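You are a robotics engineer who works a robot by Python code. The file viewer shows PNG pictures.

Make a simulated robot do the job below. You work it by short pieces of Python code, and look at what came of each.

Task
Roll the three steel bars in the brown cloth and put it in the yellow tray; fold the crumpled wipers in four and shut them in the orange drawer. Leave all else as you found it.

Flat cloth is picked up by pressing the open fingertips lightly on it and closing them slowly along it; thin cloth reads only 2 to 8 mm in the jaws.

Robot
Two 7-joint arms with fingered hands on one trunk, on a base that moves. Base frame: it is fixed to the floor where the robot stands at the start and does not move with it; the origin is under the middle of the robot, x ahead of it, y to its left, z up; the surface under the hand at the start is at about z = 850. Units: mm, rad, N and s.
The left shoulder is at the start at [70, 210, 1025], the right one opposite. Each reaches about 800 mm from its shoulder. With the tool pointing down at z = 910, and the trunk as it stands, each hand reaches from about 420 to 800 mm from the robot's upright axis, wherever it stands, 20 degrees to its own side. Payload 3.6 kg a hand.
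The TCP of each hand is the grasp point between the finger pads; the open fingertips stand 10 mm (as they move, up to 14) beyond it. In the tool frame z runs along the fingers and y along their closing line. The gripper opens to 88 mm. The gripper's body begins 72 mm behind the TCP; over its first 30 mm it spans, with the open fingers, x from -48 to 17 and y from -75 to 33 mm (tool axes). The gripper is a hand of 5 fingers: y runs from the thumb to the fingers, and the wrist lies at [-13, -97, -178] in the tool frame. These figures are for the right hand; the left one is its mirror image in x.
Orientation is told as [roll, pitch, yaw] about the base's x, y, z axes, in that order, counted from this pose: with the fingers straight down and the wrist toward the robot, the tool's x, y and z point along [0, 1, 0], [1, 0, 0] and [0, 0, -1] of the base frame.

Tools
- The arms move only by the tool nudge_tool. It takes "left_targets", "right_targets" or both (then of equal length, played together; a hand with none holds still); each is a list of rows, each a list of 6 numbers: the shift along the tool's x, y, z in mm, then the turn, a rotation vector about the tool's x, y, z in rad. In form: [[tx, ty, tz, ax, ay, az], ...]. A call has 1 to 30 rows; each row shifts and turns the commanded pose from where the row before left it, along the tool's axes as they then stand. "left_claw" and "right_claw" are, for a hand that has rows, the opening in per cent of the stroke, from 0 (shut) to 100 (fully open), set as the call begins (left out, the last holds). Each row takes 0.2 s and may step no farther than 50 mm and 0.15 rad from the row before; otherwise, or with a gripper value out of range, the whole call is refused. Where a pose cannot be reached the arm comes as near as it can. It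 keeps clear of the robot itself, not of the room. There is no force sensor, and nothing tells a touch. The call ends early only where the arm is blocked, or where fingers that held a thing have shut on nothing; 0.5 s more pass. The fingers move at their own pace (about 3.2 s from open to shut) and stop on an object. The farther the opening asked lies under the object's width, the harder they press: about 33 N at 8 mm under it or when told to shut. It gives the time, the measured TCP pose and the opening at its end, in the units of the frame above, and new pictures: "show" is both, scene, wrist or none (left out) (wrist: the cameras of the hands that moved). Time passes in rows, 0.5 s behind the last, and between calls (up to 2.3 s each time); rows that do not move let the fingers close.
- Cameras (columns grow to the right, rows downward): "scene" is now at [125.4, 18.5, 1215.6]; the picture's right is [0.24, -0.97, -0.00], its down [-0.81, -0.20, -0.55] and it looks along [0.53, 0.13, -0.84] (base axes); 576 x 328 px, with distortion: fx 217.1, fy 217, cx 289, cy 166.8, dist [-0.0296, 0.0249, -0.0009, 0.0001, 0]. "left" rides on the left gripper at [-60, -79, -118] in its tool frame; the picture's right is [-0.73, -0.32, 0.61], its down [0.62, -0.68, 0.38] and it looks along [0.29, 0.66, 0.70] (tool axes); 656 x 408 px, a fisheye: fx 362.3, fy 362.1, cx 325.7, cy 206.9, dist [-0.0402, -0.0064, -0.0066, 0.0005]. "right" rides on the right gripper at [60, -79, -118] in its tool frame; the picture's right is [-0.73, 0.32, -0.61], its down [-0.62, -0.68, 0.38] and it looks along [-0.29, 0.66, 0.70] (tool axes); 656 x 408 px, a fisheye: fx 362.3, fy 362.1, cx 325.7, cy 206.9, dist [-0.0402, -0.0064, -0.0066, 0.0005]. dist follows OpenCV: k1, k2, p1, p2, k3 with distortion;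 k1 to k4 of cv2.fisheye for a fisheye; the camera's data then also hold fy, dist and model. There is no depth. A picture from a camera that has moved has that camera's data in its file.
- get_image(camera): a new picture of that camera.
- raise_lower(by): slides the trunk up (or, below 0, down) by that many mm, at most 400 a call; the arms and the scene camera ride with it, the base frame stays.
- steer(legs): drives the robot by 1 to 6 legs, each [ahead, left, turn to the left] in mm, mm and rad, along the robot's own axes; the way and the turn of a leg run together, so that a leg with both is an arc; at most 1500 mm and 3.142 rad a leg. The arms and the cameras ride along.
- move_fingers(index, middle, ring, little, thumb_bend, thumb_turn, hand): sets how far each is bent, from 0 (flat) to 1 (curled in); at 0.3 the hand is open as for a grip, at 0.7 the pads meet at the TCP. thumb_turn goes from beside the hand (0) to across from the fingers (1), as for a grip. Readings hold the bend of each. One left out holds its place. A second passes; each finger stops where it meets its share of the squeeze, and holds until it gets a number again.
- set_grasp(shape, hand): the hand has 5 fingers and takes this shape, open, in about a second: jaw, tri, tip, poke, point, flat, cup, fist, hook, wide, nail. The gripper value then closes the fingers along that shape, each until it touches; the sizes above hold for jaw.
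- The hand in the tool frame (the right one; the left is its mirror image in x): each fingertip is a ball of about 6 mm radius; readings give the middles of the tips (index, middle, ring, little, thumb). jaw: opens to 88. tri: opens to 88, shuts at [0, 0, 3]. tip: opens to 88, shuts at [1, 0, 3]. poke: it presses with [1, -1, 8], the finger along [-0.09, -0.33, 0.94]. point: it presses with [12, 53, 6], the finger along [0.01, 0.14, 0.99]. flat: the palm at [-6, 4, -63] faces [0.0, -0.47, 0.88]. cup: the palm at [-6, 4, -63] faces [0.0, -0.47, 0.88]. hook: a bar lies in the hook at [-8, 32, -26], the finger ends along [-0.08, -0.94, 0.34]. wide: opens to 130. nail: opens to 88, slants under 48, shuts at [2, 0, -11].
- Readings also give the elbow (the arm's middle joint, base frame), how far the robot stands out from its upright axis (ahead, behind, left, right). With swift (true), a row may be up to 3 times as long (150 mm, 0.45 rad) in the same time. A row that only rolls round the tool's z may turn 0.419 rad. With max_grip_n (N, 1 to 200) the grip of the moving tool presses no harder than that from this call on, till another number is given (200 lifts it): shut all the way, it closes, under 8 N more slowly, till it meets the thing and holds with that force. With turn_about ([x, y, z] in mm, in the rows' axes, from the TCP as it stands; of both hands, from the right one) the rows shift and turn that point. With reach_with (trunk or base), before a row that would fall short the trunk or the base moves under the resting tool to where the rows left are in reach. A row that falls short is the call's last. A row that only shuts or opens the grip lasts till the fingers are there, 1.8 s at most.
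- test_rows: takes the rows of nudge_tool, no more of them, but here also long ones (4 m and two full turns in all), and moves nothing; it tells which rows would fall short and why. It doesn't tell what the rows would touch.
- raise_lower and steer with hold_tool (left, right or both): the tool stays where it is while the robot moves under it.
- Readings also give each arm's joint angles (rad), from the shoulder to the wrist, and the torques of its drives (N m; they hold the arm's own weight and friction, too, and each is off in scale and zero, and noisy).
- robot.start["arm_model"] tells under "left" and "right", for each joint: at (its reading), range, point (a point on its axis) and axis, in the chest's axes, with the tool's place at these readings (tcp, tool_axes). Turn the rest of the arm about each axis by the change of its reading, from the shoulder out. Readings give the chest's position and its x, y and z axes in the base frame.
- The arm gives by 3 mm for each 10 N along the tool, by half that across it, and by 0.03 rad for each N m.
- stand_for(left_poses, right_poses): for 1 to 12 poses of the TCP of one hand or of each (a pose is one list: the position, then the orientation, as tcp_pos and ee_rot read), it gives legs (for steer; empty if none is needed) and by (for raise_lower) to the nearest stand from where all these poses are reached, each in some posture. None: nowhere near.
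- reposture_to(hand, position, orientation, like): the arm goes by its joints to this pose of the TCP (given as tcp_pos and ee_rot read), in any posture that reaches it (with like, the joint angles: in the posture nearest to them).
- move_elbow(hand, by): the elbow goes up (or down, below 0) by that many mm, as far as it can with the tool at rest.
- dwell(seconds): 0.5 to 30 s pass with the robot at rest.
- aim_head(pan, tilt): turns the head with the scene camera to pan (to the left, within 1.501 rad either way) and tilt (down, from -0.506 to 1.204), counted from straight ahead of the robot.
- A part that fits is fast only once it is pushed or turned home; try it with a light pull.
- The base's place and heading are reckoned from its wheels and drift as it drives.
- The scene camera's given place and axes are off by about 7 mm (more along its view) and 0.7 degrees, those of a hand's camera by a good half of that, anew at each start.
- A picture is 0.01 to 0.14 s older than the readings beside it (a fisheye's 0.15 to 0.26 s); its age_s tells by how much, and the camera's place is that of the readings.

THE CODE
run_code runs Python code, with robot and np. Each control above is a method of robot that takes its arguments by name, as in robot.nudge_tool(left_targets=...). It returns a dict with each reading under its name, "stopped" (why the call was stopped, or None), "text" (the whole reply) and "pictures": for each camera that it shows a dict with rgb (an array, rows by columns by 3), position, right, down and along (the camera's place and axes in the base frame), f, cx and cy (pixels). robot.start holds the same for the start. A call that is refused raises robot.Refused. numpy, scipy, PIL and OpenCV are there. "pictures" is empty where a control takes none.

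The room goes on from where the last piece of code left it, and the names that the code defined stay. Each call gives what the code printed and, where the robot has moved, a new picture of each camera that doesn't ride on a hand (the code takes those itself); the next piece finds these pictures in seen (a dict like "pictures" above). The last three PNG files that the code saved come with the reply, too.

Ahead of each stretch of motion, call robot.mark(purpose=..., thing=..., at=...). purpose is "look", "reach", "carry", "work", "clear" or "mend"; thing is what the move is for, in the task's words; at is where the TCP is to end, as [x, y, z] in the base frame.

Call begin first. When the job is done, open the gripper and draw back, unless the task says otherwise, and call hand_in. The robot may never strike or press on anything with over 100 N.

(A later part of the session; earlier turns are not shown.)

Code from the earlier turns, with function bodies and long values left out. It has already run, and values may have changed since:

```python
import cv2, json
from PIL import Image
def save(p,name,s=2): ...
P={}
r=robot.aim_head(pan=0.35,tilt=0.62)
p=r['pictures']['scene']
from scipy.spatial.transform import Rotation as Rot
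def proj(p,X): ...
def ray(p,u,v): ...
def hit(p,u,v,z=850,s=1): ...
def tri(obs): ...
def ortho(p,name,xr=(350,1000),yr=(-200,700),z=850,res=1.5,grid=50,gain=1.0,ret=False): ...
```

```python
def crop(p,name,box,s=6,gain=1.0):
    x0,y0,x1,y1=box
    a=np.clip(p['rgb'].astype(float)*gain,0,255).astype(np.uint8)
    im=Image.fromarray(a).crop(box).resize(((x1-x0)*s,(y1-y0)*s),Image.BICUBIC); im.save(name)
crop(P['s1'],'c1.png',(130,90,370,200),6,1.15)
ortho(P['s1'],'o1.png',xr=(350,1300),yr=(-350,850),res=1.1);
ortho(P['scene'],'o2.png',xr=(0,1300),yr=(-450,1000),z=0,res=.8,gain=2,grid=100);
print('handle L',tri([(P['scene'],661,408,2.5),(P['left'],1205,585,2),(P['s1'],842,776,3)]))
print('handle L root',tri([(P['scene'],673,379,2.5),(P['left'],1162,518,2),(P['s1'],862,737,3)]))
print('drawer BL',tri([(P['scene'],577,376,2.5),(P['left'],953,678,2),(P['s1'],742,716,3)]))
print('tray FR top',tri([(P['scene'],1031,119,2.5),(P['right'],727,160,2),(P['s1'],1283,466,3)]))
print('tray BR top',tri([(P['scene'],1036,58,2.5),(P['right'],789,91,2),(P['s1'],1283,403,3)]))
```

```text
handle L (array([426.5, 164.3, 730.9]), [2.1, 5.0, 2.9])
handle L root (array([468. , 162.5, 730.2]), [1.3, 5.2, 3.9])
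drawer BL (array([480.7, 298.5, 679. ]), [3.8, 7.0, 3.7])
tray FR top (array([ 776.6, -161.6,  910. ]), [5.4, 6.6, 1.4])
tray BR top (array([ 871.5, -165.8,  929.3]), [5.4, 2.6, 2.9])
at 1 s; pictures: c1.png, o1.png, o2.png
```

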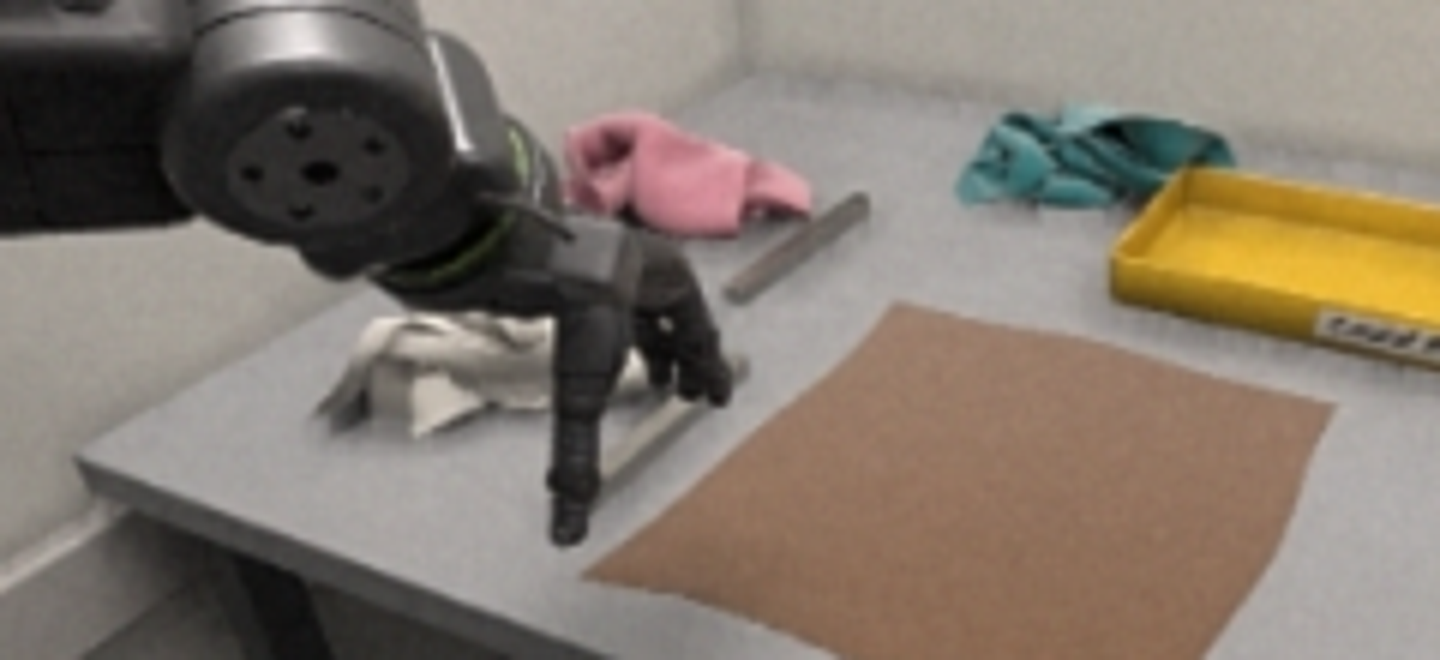

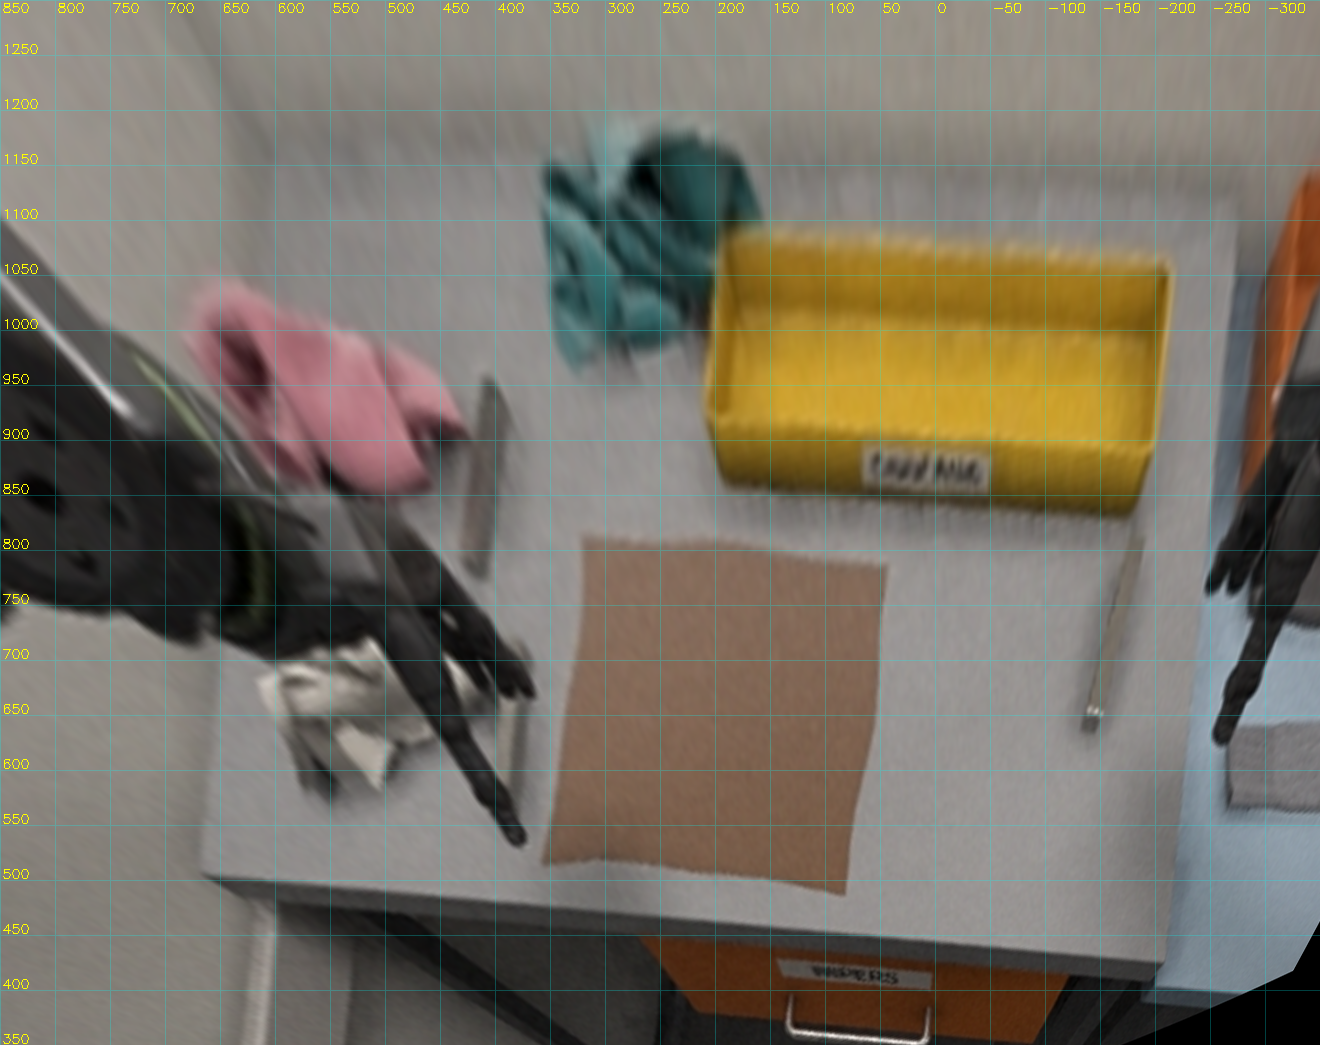

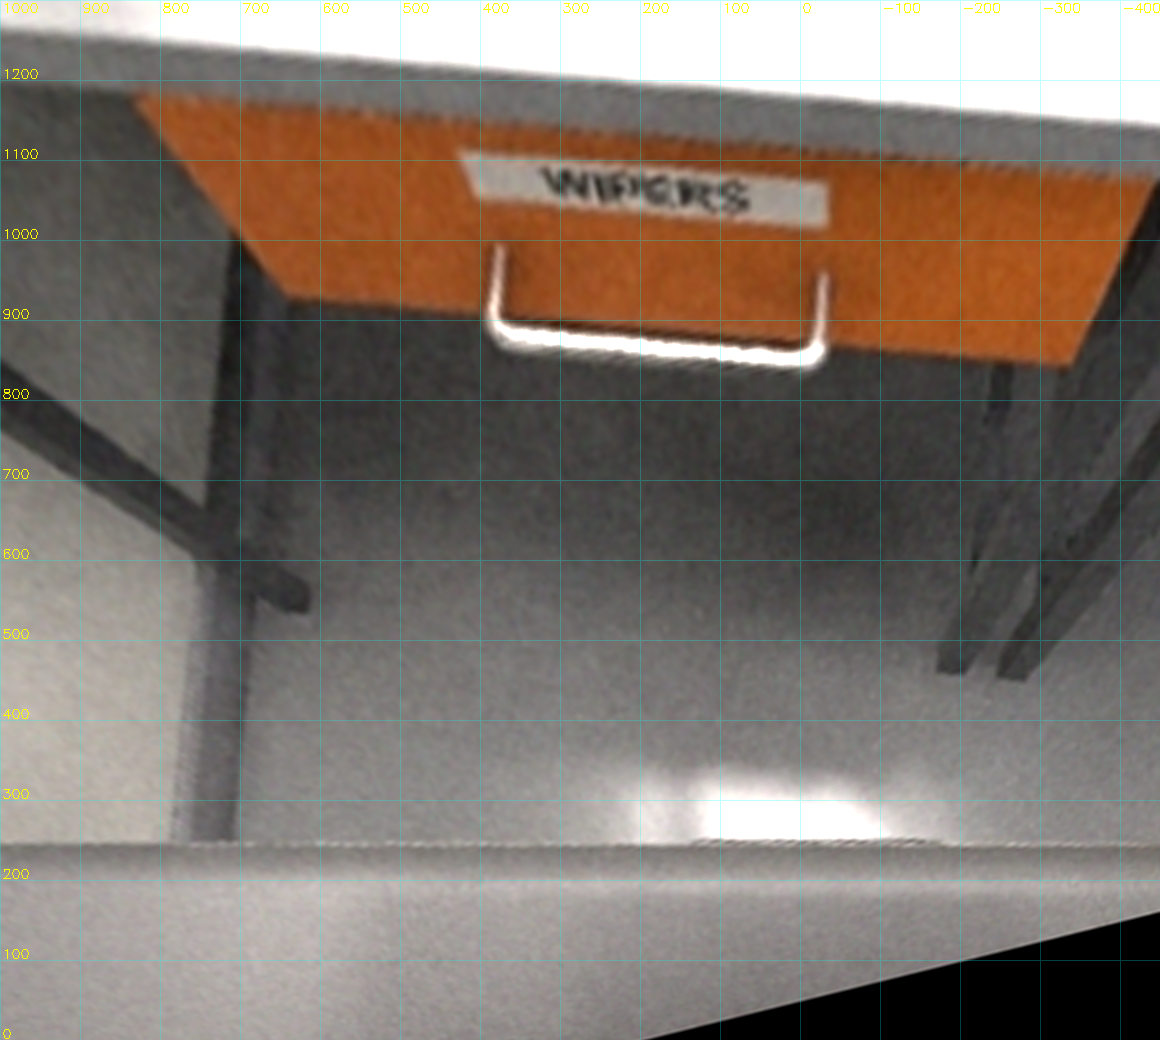

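```python
from scipy.optimize import least_squares
AM=robot.start['arm_model']
R0=np.array([[0,1,0],[1,0,0],[0,0,-1.]]).T
def Rof(rpy): return Rot.from_euler('xyz',rpy).as_matrix()@R0
def rpyof(R): return Rot.from_matrix(R@R0.T).as_euler('xyz')
def rod(a,t):
    K=np.array([[0,-a[2],a[1]],[a[2],0,-a[0]],[-a[1],a[0],0]]); return np.eye(3)+np.sin(t)*K+(1-np.cos(t))*K@K
_M={h:(np.array(AM[h]['at']),np.array(AM[h]['point']),np.array([a/np.linalg.norm(a) for a in np.array(AM[h]['axis'])]),np.array(AM[h]['tcp']),Rot.from_matrix(np.array(AM[h]['tool_axes']).T).as_matrix(),np.array(AM[h]['range'])) for h in AM}
def fk(h,q):
    at,pt,ax,tcp,TA,_=_M[h]; R=np.eye(3); t=np.zeros(3); pts=[];axs=[]
    for i in range(7):
        pts.append(R@pt[i]+t); axs.append(R@ax[i])
        Ri=rod(ax[i],q[i]-at[i]); t=t+R@(pt[i]-Ri@pt[i]); R=R@Ri
    return R@tcp+t,R@TA,np.array(pts),np.array(axs)
def ik(h,p,R,q0,it=60,margin=.03):
    q=np.array(q0,float); rg=_M[h][5]
    for _ in range(it):
        x,Rx,pts,axs=fk(h,q)
        e=np.r_[p-x,200*Rot.from_matrix(R@Rx.T).as_rotvec()]
        if np.linalg.norm(e)<.3: break
        J=np.r_[np.cross(axs,x-pts).T,200*axs.T]
        w=np.ones(7)
        for k in range(3):
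            Jw=J*w; dq=w*(Jw.T@np.linalg.solve(Jw@Jw.T+100*np.eye(6),e))
            bad=((q+dq>rg[:,1]-margin)&(dq>0)|(q+dq<rg[:,0]+margin)&(dq<0))&(w==1)
            if not bad.any(): break
            w[bad]=.02
        m=np.abs(dq).max()
        if m>.3: dq*=.3/m
        q=np.clip(q+dq,rg[:,0]+margin,rg[:,1]-margin)
    x,Rx,pts,axs=fk(h,q)
    return q,np.linalg.norm(np.r_[p-x,200*Rot.from_matrix(R@Rx.T).as_rotvec()]),pts
def ikw(h,p,rpy,stand,q0=None,n=8):
    # stand: x,y,heading,chest z ; follows a straight path from the posture q0
    Rb=Rot.from_euler('z',stand[2]).as_matrix(); o=np.array([stand[0],stand[1],stand[3]])
    pc=Rb.T@(np.array(p,float)-o); Rc=Rb.T@Rof(rpy)
    q=np.array(_M[h][0] if q0 is None else q0); x0,Rs,_,_=fk(h,q); rv=Rot.from_matrix(Rc@Rs.T).as_rotvec()
    for s in np.linspace(0,1,n+1)[1:]:
        q,e,pts=ik(h,x0+(pc-x0)*s,Rot.from_rotvec(rv*s).as_matrix()@Rs,q)
    return q,e,pts@Rb.T+o
for h in AM:
    x,R,pts,axs=fk(h,_M[h][0]); print(h,pts.round(0).tolist(), 'wrist in tool',(R.T@(pts[5]-x)).round(0),(R.T@(pts[6]-x)).round(0),(R.T@axs[6]).round(2))
for cz in (1025,1125,1225):
  print('chest',cz)
  for yaw in (0,.7,1.5):
    print(' yaw',yaw)
    for y in (300,150,0,-150,-300):
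        print('  ',y,' '.join('%d:%s'%(x,'ok' if ikw('right',[x,y,860],[0,0,yaw],(0,0,0,cz),n=4)[1]<2 else '--') for x in (300,350,400,500,600,650,700,750,800)))
```

```text
left [[68.0, 142.0, 0.0], [68.0, 210.0, 0.0], [80.0, 289.0, 45.0], [136.0, 469.0, 153.0], [225.0, 428.0, 151.0], [375.0, 304.0, 118.0], [408.0, 304.0, 74.0]] wrist in tool [  13.  -97. -178.] [  13.  -64. -134.] [ 0.  -0.6 -0.8]
right [[68.0, -143.0, 0.0], [68.0, -211.0, 0.0], [118.0, -278.0, 38.0], [258.0, -417.0, 128.0], [331.0, -353.0, 133.0], [439.0, -187.0, 118.0], [472.0, -187.0, 74.0]] wrist in tool [ -13.  -97. -178.] [ -13.  -64. -134.] [-0.   0.6  0.8]
chest 1025
 yaw 0
   300 300:-- 350:-- 400:-- 500:-- 600:-- 650:-- 700:-- 750:-- 800:--
   150 300:ok 350:ok 400:ok 500:ok 600:ok 650:-- 700:-- 750:-- 800:--
   0 300:-- 350:ok 400:ok 500:ok 600:ok 650:ok 700:ok 750:-- 800:--
   -150 300:-- 350:-- 400:-- 500:ok 600:ok 650:ok 700:ok 750:ok 800:--
   -300 300:-- 350:-- 400:ok 500:ok 600:ok 650:ok 700:ok 750:-- 800:--
 yaw 0.7
   300 300:-- 350:-- 400:-- 500:-- 600:-- 650:-- 700:-- 750:-- 800:--
   150 300:ok 350:ok 400:ok 500:ok 600:ok 650:-- 700:-- 750:-- 800:--
   0 300:-- 350:ok 400:ok 500:ok 600:ok 650:ok 700:-- 750:-- 800:--
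   -150 300:-- 350:-- 400:ok 500:ok 600:-- 650:-- 700:-- 750:-- 800:--
   -300 300:-- 350:-- 400:-- 500:-- 600:-- 650:-- 700:-- 750:-- 800:--
 yaw 1.5
   300 300:ok 350:ok 400:-- 500:-- 600:-- 650:-- 700:-- 750:-- 800:--
   150 300:ok 350:ok 400:-- 500:-- 600:-- 650:-- 700:-- 750:-- 800:--
   0 300:ok 350:-- 400:-- 500:-- 600:-- 650:-- 700:-- 750:-- 800:--
   -150 300:-- 350:-- 400:-- 500:-- 600:-- 650:-- 700:-- 750:-- 800:--
   -300 300:-- 350:-- 400:-- 500:-- 600:-- 650:-- 700:-- 750:-- 800:--
chest 1125
 yaw 0
   300 300:-- 350:-- 400:-- 500:-- 600:-- 650:-- 700:-- 750:-- 800:--
   150 300:-- 350:ok 400:ok 500:ok 600:ok 650:-- 700:-- 750:-- 800:--
   0 300:ok 350:ok 400:ok 500:ok 600:ok 650:ok 700:ok 750:-- 800:--
   -150 300:-- 350:-- 400:ok 500:ok 600:ok 650:ok 700:ok 750:ok 800:--
   -300 300:-- 350:-- 400:ok 500:ok 600:ok 650:ok 700:ok 750:-- 800:--
 yaw 0.7
   300 300:-- 350:-- 400:-- 500:-- 600:-- 650:-- 700:-- 750:-- 800:--
   150 300:ok 350:ok 400:ok 500:ok 600:ok 650:-- 700:-- 750:-- 800:--
   0 300:-- 350:ok 400:ok 500:ok 600:ok 650:ok 700:-- 750:-- 800:--
   -150 300:-- 350:-- 400:ok 500:ok 600:-- 650:-- 700:-- 750:-- 800:--
   -300 300:ok 350:ok 400:-- 500:-- 600:-- 650:-- 700:-- 750:-- 800:--
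 yaw 1.5
   300 300:ok 350:ok 400:-- 500:-- 600:-- 650:-- 700:-- 750:-- 800:--
   150 300:ok 350:ok 400:-- 500:-- 600:-- 650:-- 700:-- 750:-- 800:--
   0 300:ok 350:ok 400:-- 500:-- 600:-- 650:-- 700:-- 750:-- 800:--
   -150 300:-- 350:-- 400:-- 500:-- 600:-- 650:-- 700:-- 750:-- 800:--
   -300 300:-- 350:-- 400:-- 500:-- 600:-- 650:-- 700:-- 750:-- 800:--
chest 1225
 yaw 0
   300 300:-- 350:-- 400:-- 500:-- 600:-- 650:-- 700:-- 750:-- 800:--
   150 300:-- 350:ok 400:ok 500:ok 600:ok 650:-- 700:-- 750:-- 800:--
   0 300:ok 350:ok 400:ok 500:ok 600:ok 650:ok 700:ok 750:-- 800:--
   -150 300:-- 350:-- 400:ok 500:ok 600:ok 650:ok 700:ok 750:-- 800:--
   -300 300:-- 350:ok 400:ok 500:ok 600:ok 650:ok 700:ok 750:-- 800:--
 yaw 0.7
   300 300:-- 350:-- 400:-- 500:-- 600:-- 650:-- 700:-- 750:-- 800:--
   150 300:ok 350:ok 400:ok 500:ok 600:ok 650:-- 700:-- 750:-- 800:--
   0 300:-- 350:ok 400:ok 500:ok 600:ok 650:-- 700:-- 750:-- 800:--
   -150 300:ok 350:ok 400:ok 500:ok 600:-- 650:-- 700:-- 750:-- 800:--
   -300 300:ok 350:-- 400:ok 500:-- 600:-- 650:-- 700:-- 750:-- 800:--
 yaw 1.5
   300 300:ok 350:-- 400:-- 500:-- 600:-- 650:-- 700:-- 750:-- 800:--
   150 300:ok 350:ok 400:ok 500:-- 600:-- 650:-- 700:-- 750:-- 800:--
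   0 300:ok 350:ok 400:ok 500:-- 600:-- 650:-- 700:-- 750:-- 800:--
   -150 300:-- 350:-- 400:-- 500:-- 600:-- 650:-- 700:-- 750:-- 800:--
   -300 300:-- 350:-- 400:-- 500:-- 600:-- 650:-- 700:-- 750:-- 800:--
at 1 s; pictures: none, as the robot has not moved
```

```python
def _ang(a,u,v):
    u=u-(u@a)[...,None]*a; v=v-(v@a)[...,None]*a
    return np.arctan2(np.cross(u,v)@a,(u*v).sum(-1))
def _RV(a,t): return Rot.from_rotvec(np.asarray(t)[:,None]*a).as_matrix()
def dec3(R,a1,a2,a3):
    v=R@a3; c=np.clip(v@a1,-1,1); ph=_ang(a2,a3,a1); out=[]
    for s in (1,-1):
        d2=ph+s*np.arccos(c); R2=_RV(a2,d2); d1=_ang(a1,R2@a3,v)
        R3=np.transpose(_RV(a1,d1)@R2,(0,2,1))@R
        d3=_ang(a3,np.broadcast_to(a2,v.shape),R3@a2); out.append(np.stack([d1,d2,d3],-1))
    return out
def wrap(q,rg):
    m=rg.mean(-1); return (q-m+np.pi)%(2*np.pi)-np.pi+m
def allik(h,p,R,n=72):
    at,pt,ax,tcp,TA,rg=_M[h]; S=pt[1]; W0=pt[5]; wt=TA.T@(W0-tcp); W=p+R@wt; d=np.linalg.norm(W-S)
    q4=np.linspace(rg[3,0],rg[3,1],400); R4s=_RV(ax[3],q4-at[3]); Ws=pt[3]+R4s@(W0-pt[3]); ds=np.linalg.norm(Ws-S,axis=1)
    k=ds.argmax()
    if d>ds[k] or d<ds[-1]: return np.zeros((0,7)),np.zeros((0,3)),np.zeros(0)
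    qe=np.interp(-d,-ds[k:],q4[k:]); R4=rod(ax[3],qe-at[3]); w=pt[3]+R4@(W0-pt[3])-S; w/=np.linalg.norm(w); u=(W-S)/d
    c=np.cross(w,u); Ra=rod(c/np.linalg.norm(c),np.arctan2(np.linalg.norm(c),w@u))
    R3=_RV(u,np.linspace(-np.pi,np.pi,n,endpoint=False))@Ra
    Rw=np.transpose(R3@R4,(0,2,1))@(R@TA.T); E=S+R3@(pt[3]-S); Q=[];EE=[]
    for a in dec3(R3,*ax[:3]):
        for b in dec3(Rw,*ax[4:]):
            Q.append(wrap(np.c_[a+at[:3],np.full(n,qe),b+at[4:]],rg)); EE.append(E)
    Q=np.vstack(Q);EE=np.vstack(EE); mg=np.minimum(Q-rg[:,0],rg[:,1]-Q).min(1); ok=mg>0
    return Q[ok],EE[ok],mg[ok]
def reach(h,p,rpy,stand,same=True):
    Rb=Rot.from_euler('z',stand[2]).as_matrix(); o=np.array([stand[0],stand[1],stand[3]])
    R=Rof(rpy) if np.ndim(rpy)==1 else rpy
    Q,E,mg=allik(h,Rb.T@(np.array(p,float)-o),Rb.T@R)
    if len(Q):
        sg=1 if h=='left' else -1
        ok=(sg*E[:,1]>170)
        if same: ok&=(np.sign(Q[:,5])==np.sign(_M[h][0][5]))|(np.abs(Q[:,5])<.3)
        Q,E,mg=Q[ok],E[ok],mg[ok]
    return Q,E@Rb.T+o,mg
def rmap(h,stand,rpy,z=860,xs=range(300,851,50),ys=range(400,-401,-100)):
    print('     '+' '.join('%4d'%y for y in ys))
    for x in list(xs)[::-1]:
        print('%4d '%x+' '.join(('%4.2f'%m.max() if len(m) else '  . ') for m in (reach(h,[x,y,z],rpy,stand)[2] for y in ys)))
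for cz in (1025,1175,1300):
  for yaw in (0,1.0,1.5):
    print('chest',cz,'yaw',yaw); rmap('right',(0,0,0,cz),[0,0,yaw],xs=range(300,801,100))
```

```text
chest 1025 yaw 0
      400  300  200  100    0 -100 -200 -300 -400
 800   .    .    .    .    .    .    .    .    . 
 700   .    .    .    .  0.42 0.51 0.52 0.31 0.42
 600   .    .    .  0.19 0.44 0.45 0.48 0.50 0.29
 500   .    .    .  0.29 0.38 0.35 0.34 0.42 0.51
 400   .    .    .  0.11 0.25 0.05   .  0.06 0.26
 300   .    .    .    .    .    .    .    .  0.01
chest 1025 yaw 1.0
      400  300  200  100    0 -100 -200 -300 -400
 800   .    .    .    .    .    .    .    .    . 
 700   .    .    .    .    .  0.42 0.30   .    . 
 600   .    .    .  0.19 0.26 0.35 0.51 0.45 0.27
 500   .    .    .  0.35 0.19 0.05 0.31 0.45 0.50
 400   .    .  0.39 0.49 0.28 0.19 0.23 0.38 0.56
 300   .    .    .  0.20   .    .    .  0.07 0.37
chest 1025 yaw 1.5
      400  300  200  100    0 -100 -200 -300 -400
 800   .    .    .    .    .    .    .    .    . 
 700   .    .    .    .    .    .    .    .    . 
 600   .    .    .  0.37 0.46 0.40 0.27 0.08   . 
 500   .    .    .  0.47 0.54 0.53 0.43 0.30 0.15
 400   .    .    .  0.32 0.31 0.37 0.42 0.48 0.31
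 300   .    .  0.39 0.30 0.09   .  0.05 0.23 0.35
chest 1175 yaw 0
      400  300  200  100    0 -100 -200 -300 -400
 800   .    .    .    .    .    .    .    .    . 
 700   .    .    .    .    .  0.64 0.67 0.36 0.50
 600   .    .    .    .  0.46 0.50 0.56 0.68 0.43
 500   .    .    .  0.21 0.34 0.33 0.35 0.44 0.59
 400   .    .    .    .  0.21 0.16 0.12 0.19 0.38
 300   .    .    .    .    .    .    .    .  0.14
chest 1175 yaw 1.0
      400  300  200  100    0 -100 -200 -300 -400
 800   .    .    .    .    .    .    .    .    . 
 700   .    .    .    .    .    .    .    .    . 
 600   .    .    .  0.14 0.26 0.41 0.64 0.63 0.40
 500   .    .    .  0.52 0.41 0.25 0.30 0.71 0.57
 400   .    .  0.39 0.50 0.40 0.31 0.19 0.49 0.64
 300   .    .  0.12 0.27 0.09   .  0.03 0.20 0.48
chest 1175 yaw 1.5
      400  300  200  100    0 -100 -200 -300 -400
 800   .    .    .    .    .    .    .    .    . 
 700   .    .    .    .    .    .    .    .    . 
 600   .    .    .    .  0.57 0.51 0.41 0.19   . 
 500   .    .    .  0.50 0.55 0.65 0.57 0.45 0.27
 400   .    .  0.05 0.30 0.27 0.42 0.53 0.54 0.32
 300   .    .  0.38 0.41 0.21 0.13 0.18 0.35 0.62
chest 1300 yaw 0
      400  300  200  100    0 -100 -200 -300 -400
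 800   .    .    .    .    .    .    .    .    . 
 700   .    .    .    .    .    .  0.37   .    . 
 600   .    .    .    .  0.46 0.39 0.36 0.48 0.59
 500   .    .    .  0.21 0.30 0.16 0.05 0.18 0.47
 400   .    .    .  0.02 0.18 0.02   .  0.06 0.32
 300   .    .    .    .  0.22 0.12   .  0.13 0.29
chest 1300 yaw 1.0
      400  300  200  100    0 -100 -200 -300 -400
 800   .    .    .    .    .    .    .    .    . 
 700   .    .    .    .    .    .    .    .    . 
 600   .    .    .    .  0.48 0.66 0.81 0.63   . 
 500   .    .    .  0.48 0.42 0.46 0.53 0.85 0.68
 400   .    .    .  0.25 0.29 0.36 0.58 0.77 0.85
 300   .    .  0.04   .  0.03 0.29 0.35 0.50 0.76
chest 1300 yaw 1.5
      400  300  200  100    0 -100 -200 -300 -400
 800   .    .    .    .    .    .    .    .    . 
 700   .    .    .    .    .    .    .    .    . 
 600   .    .    .    .    .  0.32   .    .    . 
 500   .    .    .  0.49 0.77 0.76 0.67 0.54 0.26
 400   .    .    .  0.38 0.45 0.63 0.80 0.69 0.51
 300   .    .  0.24 0.38 0.33 0.44 0.48 0.64 0.64
at 1 s; pictures: none, as the robot has not moved
```

```python
ST=robot.start
def pose(h,r=None):
    r=r or ST
    return np.array(r[h+'_tcp_pos'],float),Rof(r[h+'_ee_rot'])
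def tipsw(h,r=None):
    r=r or ST
    x,R=pose(h,r); return x+np.array(r[h+'_fingertips'])@R.T
def overlay(p,pts,name,box=None,s=3,gain=1.6,rad=6):
    a=np.clip(p['rgb'].astype(float)*gain,0,255).astype(np.uint8)
    box=box or (0,0,a.shape[1],a.shape[0]); x0,y0,x1,y1=box
    im=np.array(Image.fromarray(a).crop(box).resize(((x1-x0)*s,(y1-y0)*s),Image.BICUBIC))
    for X in pts:
        uv=proj(p,X); d=np.linalg.norm(X-p['position'])
        c=(int((uv[0]-x0+.5)*s),int((uv[1]-y0+.5)*s)); cv2.circle(im,c,max(2,int(rad/d*p['f']*s)),(255,0,0),1); cv2.circle(im,c,1,(255,255,0),-1)
    if name: Image.fromarray(im).save(name)
    return im
overlay(P['left'],tipsw('left'),'a.png',(200,140,460,408),4,2.2)
overlay(P['right'],tipsw('right'),'b.png',(200,140,460,408),4,2.2)
a=overlay(P['s1'],tipsw('left'),None,(200,120,280,200),8,1.6); b=overlay(P['s1'],tipsw('right'),None,(430,145,510,225),8,1.6)
c=overlay(P['scene'],tipsw('left'),None,(165,20,245,100),8,1.6); d=overlay(P['scene'],tipsw('right'),None,(410,35,490,115),8,1.6)
Image.fromarray(np.vstack([np.hstack([a,b]),np.hstack([c,d])])).save('c.png')
```

```text
at 1 s; pictures: a.png, b.png, c.png
```

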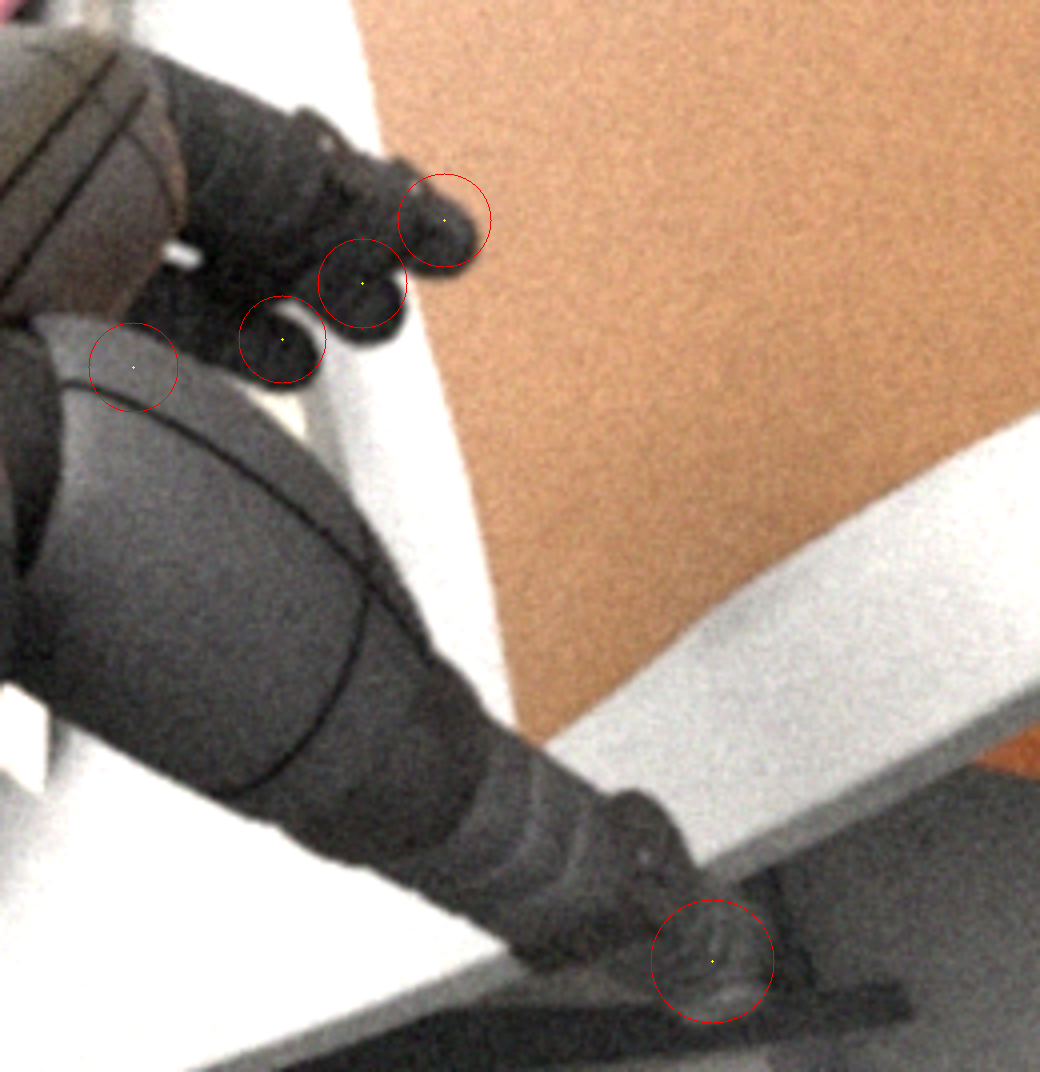

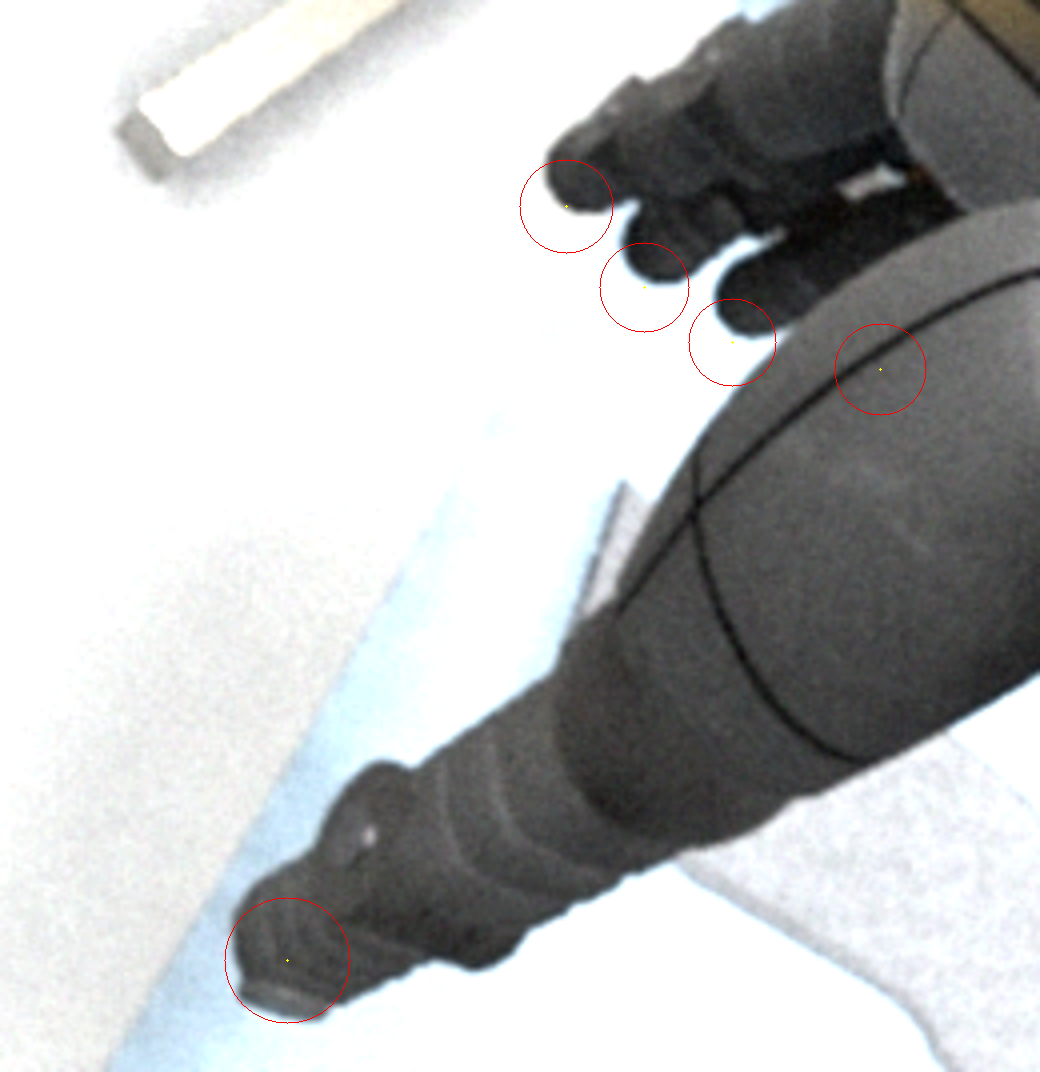

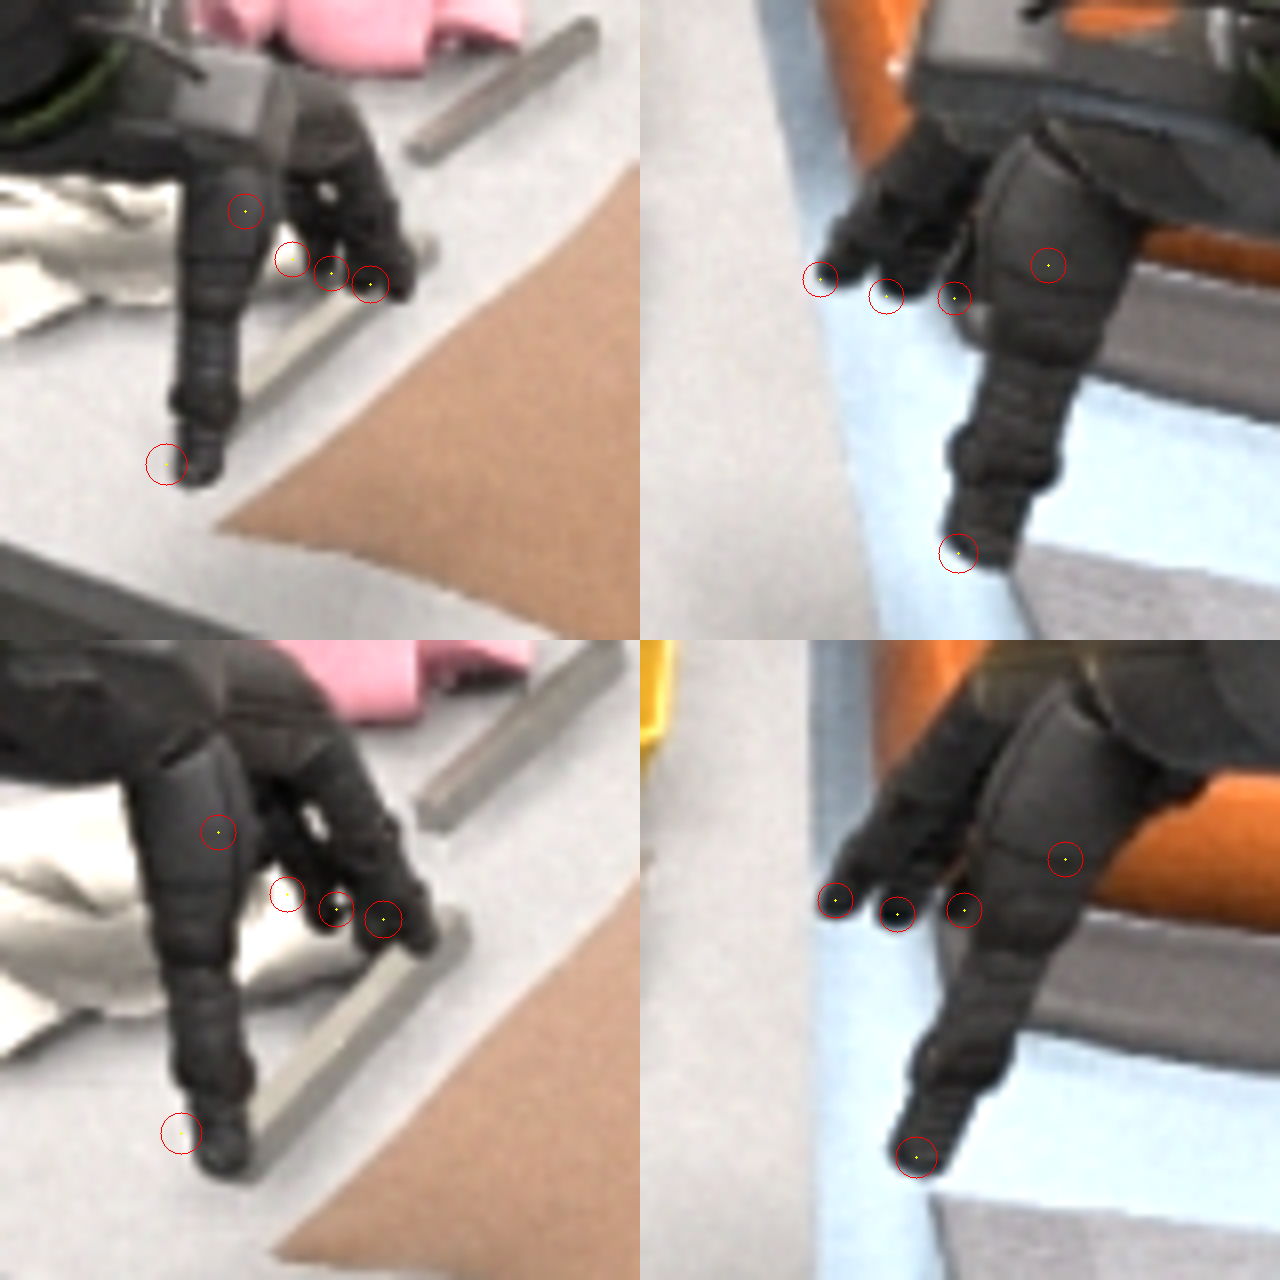

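```python
NOM={'right':np.array([[5,49,2],[-9,50,3],[-23,50,0],[-36,48,-16],[0,-50,1.]])}; NOM['left']=NOM['right']*[-1,1,1]
def tipn(h,i,r=None):
    x,R=pose(h,r); return x+R@NOM[h][i]
for k,c in (('scene','scene'),('s1','scene'),('left','left'),('right','right')): P[k]['cam']=c
def px(u,v,s,box=(0,0)): return np.array([box[0]+(u+.5)/s-.5,box[1]+(v+.5)/s-.5])
KN=[] # (pic, X, uv, sigma)
for i,uv,sg in ((0,(437,238),1.2),(1,(365,305),1.2),(2,(286,353),1.2),(4,(708,960),3)): KN.append((P['left'],tipn('left',i),px(*uv,4,(200,140)),sg))
for i,uv,sg in ((0,(586,174),1.2),(1,(663,244),1.2),(2,(754,299),1.2),(4,(292,955),3)): KN.append((P['right'],tipn('right',i),px(*uv,4,(200,140)),sg))
for k,h,i,uv,b in (('s1','left',4,(199,466),(200,120)),('s1','left',0,(397,285),(200,120)),('s1','right',4,(343,548),(430,145)),('s1','right',0,(198,268),(430,145)),('s1','right',1,(268,283),(430,145)),
  ('scene','left',4,(221,512),(165,20)),('scene','left',0,(419,296),(165,20)),('scene','right',4,(277,518),(410,35)),('scene','right',0,(196,261),(410,35)),('scene','right',1,(257,275),(410,35))):
    KN.append((P[k],tipn(h,i),px(*uv,8,b),.8))
FT={ # name:(on table?,obs)
 'FL':(1,[('scene',500,241,2.5),('left',662,655,2),('s1',681,557,3)]),
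 'FR':(1,[('scene',751,304,2.5),('left',1251,259,2),('s1',961,658,3)]),
 'BL':(1,[('scene',626,103,2.5),('left',550,222,2),('s1',837,421,3)]),
 'BR':(1,[('scene',831,141,2.5),('s1',1058,473,3)]),
 'hL':(0,[('scene',673,379,2.5),('left',1162,518,2),('s1',862,737,3)]),
 'dBL':(0,[('scene',577,376,2.5),('left',953,678,2),('s1',742,716,3)]),
 'tFR':(0,[('scene',1031,119,2.5),('right',727,160,2),('s1',1283,466,3)]),
 'tBR':(0,[('scene',1036,58,2.5),('right',789,91,2),('s1',1283,403,3)]),
 'tabFR':(1,[('scene',1082,419,2.5),('s1',1419,866,3)]),
 'tabFL':(1,[('scene',237,204,2.5),('s1',428,498,3)]),
 'barA':(0,[('scene',991,233,2.5),('right',483,344,2),('s1',1254,591,3)]),
}
CAL={c:np.zeros(6) for c in ('scene','left','right')}
def corr(p,v=None):
    v=CAL[p['cam']] if v is None else v
    raw=p.get('raw',p); B=np.stack([raw['right'],raw['down'],raw['along']],1); B2=B@Rot.from_rotvec(v[:3]).as_matrix()
    q=dict(raw); q.update(position=raw['position']+B@v[3:],right=B2[:,0],down=B2[:,1],along=B2[:,2],raw=raw); return q
ZT=850.
def bundle(zsig=3):
    global ZT
    names=list(FT); cams=list(CAL)
    X0=[tri([(corr(P[k]),u,v,s) for k,u,v,s in FT[n][1]])[0] if not FT[n][0] else hit(corr(P[FT[n][1][0][0]]),*FT[n][1][0][1:3],ZT,FT[n][1][0][3]) for n in names]
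    x0=np.r_[np.concatenate([CAL[c] for c in cams]),ZT,np.ravel(X0)]
    def f(x):
        C={c:x[6*i:6*i+6] for i,c in enumerate(cams)}; z=x[18]; X=x[19:].reshape(-1,3); e=[]; cache={}
        def cp(p):
            if id(p) not in cache: cache[id(p)]=corr(p,C[p['cam']])
            return cache[id(p)]
        for c in cams:
            k=1 if c=='scene' else .55; e+=list(C[c][:3]/(.009*k))+list(C[c][3:]/(5*k))
        e.append((z-850)/zsig)
        for p,Xk,uv,sg in KN: e+=list((proj(cp(p),Xk)-uv)/sg)
        for n,Xi in zip(names,X):
            if FT[n][0]: e.append((Xi[2]-z-(1 if len(n)==2 else 0))/.7)
            for k,u,v,s in FT[n][1]: e+=list((proj(cp(P[k]),Xi)-px(u,v,s))/(.6 if P[k]['cam']=='scene' else 1.))
        return np.array(e)
    s=least_squares(f,x0,loss='soft_l1',x_scale='jac')
    for i,c in enumerate(cams): CAL[c]=s.x[6*i:6*i+6]; print(c,np.degrees(CAL[c][:3]).round(2),CAL[c][3:].round(1))
    ZT=s.x[18]; print('ZT',ZT,'rms',np.sqrt(np.mean(s.fun**2)),np.abs(s.fun).max())
    for n,Xi in zip(names,s.x[19:].reshape(-1,3)): print(n,Xi.round(1))
    return s
s=bundle(); print(s.fun.round(1))
```

```text
scene [ 0.57 -0.62  0.19] [-1.   5.1 -5.6]
left [ 0.14  0.05 -0.02] [ 0.6 -2.1 -5.4]
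right [-0.16 -0.05  0.05] [-1.9  4.2  6.3]
ZT 849.8026998925941 rms 0.6278043324458821 2.2732171026474464
FL [513.4 366.4 850.8]
FR [483.5  88.4 850.7]
BL [813.7 331.9 850.8]
BR [783.5  51.5 850.8]
hL [460.4 164.4 743.2]
dBL [472.7 298.5 693.4]
tFR [ 824.8 -170.9  883.7]
tBR [ 954.3 -180.6  894.8]
tabFR [ 421.8 -201.7  849.8]
tabFL [505.  685.2 849.8]
barA [ 633.6 -131.8  859.8]
[ 1.1 -1.2  0.4 -0.2  1.  -1.1  0.5  0.2 -0.1  0.2 -0.8 -2.  -0.6 -0.2
  0.2 -0.7  1.5  2.3 -0.1  0.4  0.2  0.5 -0.6 -0.8  0.8 -0.2  0.2  0.1
 -0.1 -0.2 -0.2 -0.4  0.7  0.5 -0.4 -0.1 -0.2 -0.   0.2 -0.7 -1.2  0.5
  1.1 -1.1  0.7  0.  -0.5 -0.6  0.1  1.3 -0.9  1.6  0.6  0.8 -0.3  0.1
 -1.9  0.4  0.2 -0.6  0.   0.1 -0.1 -1.   0.9  0.1 -0.8 -0.2 -0.1  0.
 -0.3  0.5 -0.2 -0.3  0.2 -0.   0.   0.3  0.2 -0.3 -0.2  1.2  0.1 -0.
  0.5 -0.  -0.6  0.  -0.1 -0.1  0.3  0.6 -0.  -0.2 -0.3 -0.3  0.5  0.2
 -0.7  0.6  0.2  0.5 -0.2 -1.4  0.5  0.  -0.2  0.3  0.1 -0.2  0.  -0.
  0.2  0.  -0.2  0.4  0.1 -0.  -0.  -0.3 -0. ]
at 1 s; pictures: none, as the robot has not moved
```

```python
ortho(corr(P['scene']),'o1.png',xr=(500,1000),yr=(250,700),z=862,res=2.2,grid=20,gain=1.1);
ortho(corr(P['right']),'o2.png',xr=(600,900),yr=(-250,-50),z=862,res=3,grid=20,gain=1.2);
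ortho(corr(P['scene']),'o3.png',xr=(200,1000),yr=(500,900),z=0,res=1,grid=50,gain=2);
D=np.pi/180
def Rt(yaw,pitch=0,roll=0):
    # yaw about vertical, then pitch (+ = fingers point toward tool y side, i.e. forward), roll about closing line (+ = fingers point to tool +x)
    return Rot.from_euler('z',yaw*D).as_matrix()@R0@Rot.from_euler('x',-pitch*D).as_matrix()@Rot.from_euler('y',roll*D).as_matrix()
print(Rt(0,20)[:,2],Rt(0,0,20)[:,2])
def mg(h,p,R,st):
    m=reach(h,p,R,st)[2]; return m.max() if len(m) else -1
res=[]
for bx in (160,190,220):
  for by in (40,80,120,150):
    for hd in (-5,5,15):
      for cz in (1025,1125):
        st=(bx,by,hd*D,cz)
        a=mg('right',[715,-150,864],Rt(77),st); c=mg('left',[835,420,864],Rt(-95,0,8),st)
        res.append((round(min(a,c),2),round(a,2),round(c,2),bx,by,hd,cz))
res.sort(reverse=True); print(*res[:12],sep='\n')
```

```text
[ 0.34202014  0.         -0.93969262] [ 0.          0.34202014 -0.93969262]
(np.float64(0.26), np.float64(0.47), np.float64(0.26), 220, 150, -5, 1125)
(np.float64(0.2), np.float64(0.53), np.float64(0.2), 220, 120, -5, 1125)
(np.float64(0.16), np.float64(0.33), np.float64(0.16), 220, 150, -5, 1025)
(np.float64(0.14), np.float64(0.45), np.float64(0.14), 190, 150, -5, 1125)
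(np.float64(0.13), np.float64(0.45), np.float64(0.13), 220, 150, 5, 1125)
(np.float64(0.1), np.float64(0.4), np.float64(0.1), 220, 120, -5, 1025)
(np.float64(0.09), np.float64(0.56), np.float64(0.09), 220, 80, -5, 1125)
(np.float64(0.05), np.float64(0.46), np.float64(0.05), 220, 150, 5, 1025)
(np.float64(0.05), np.float64(0.32), np.float64(0.05), 190, 150, -5, 1025)
(np.float64(0.04), np.float64(0.47), np.float64(0.04), 190, 120, -5, 1125)
(np.float64(0.02), np.float64(0.52), np.float64(0.02), 220, 120, 5, 1125)
(-1, np.float64(0.68), -1, 220, 120, 15, 1125)
at 1 s; pictures: o1.png, o2.png, o3.png
```

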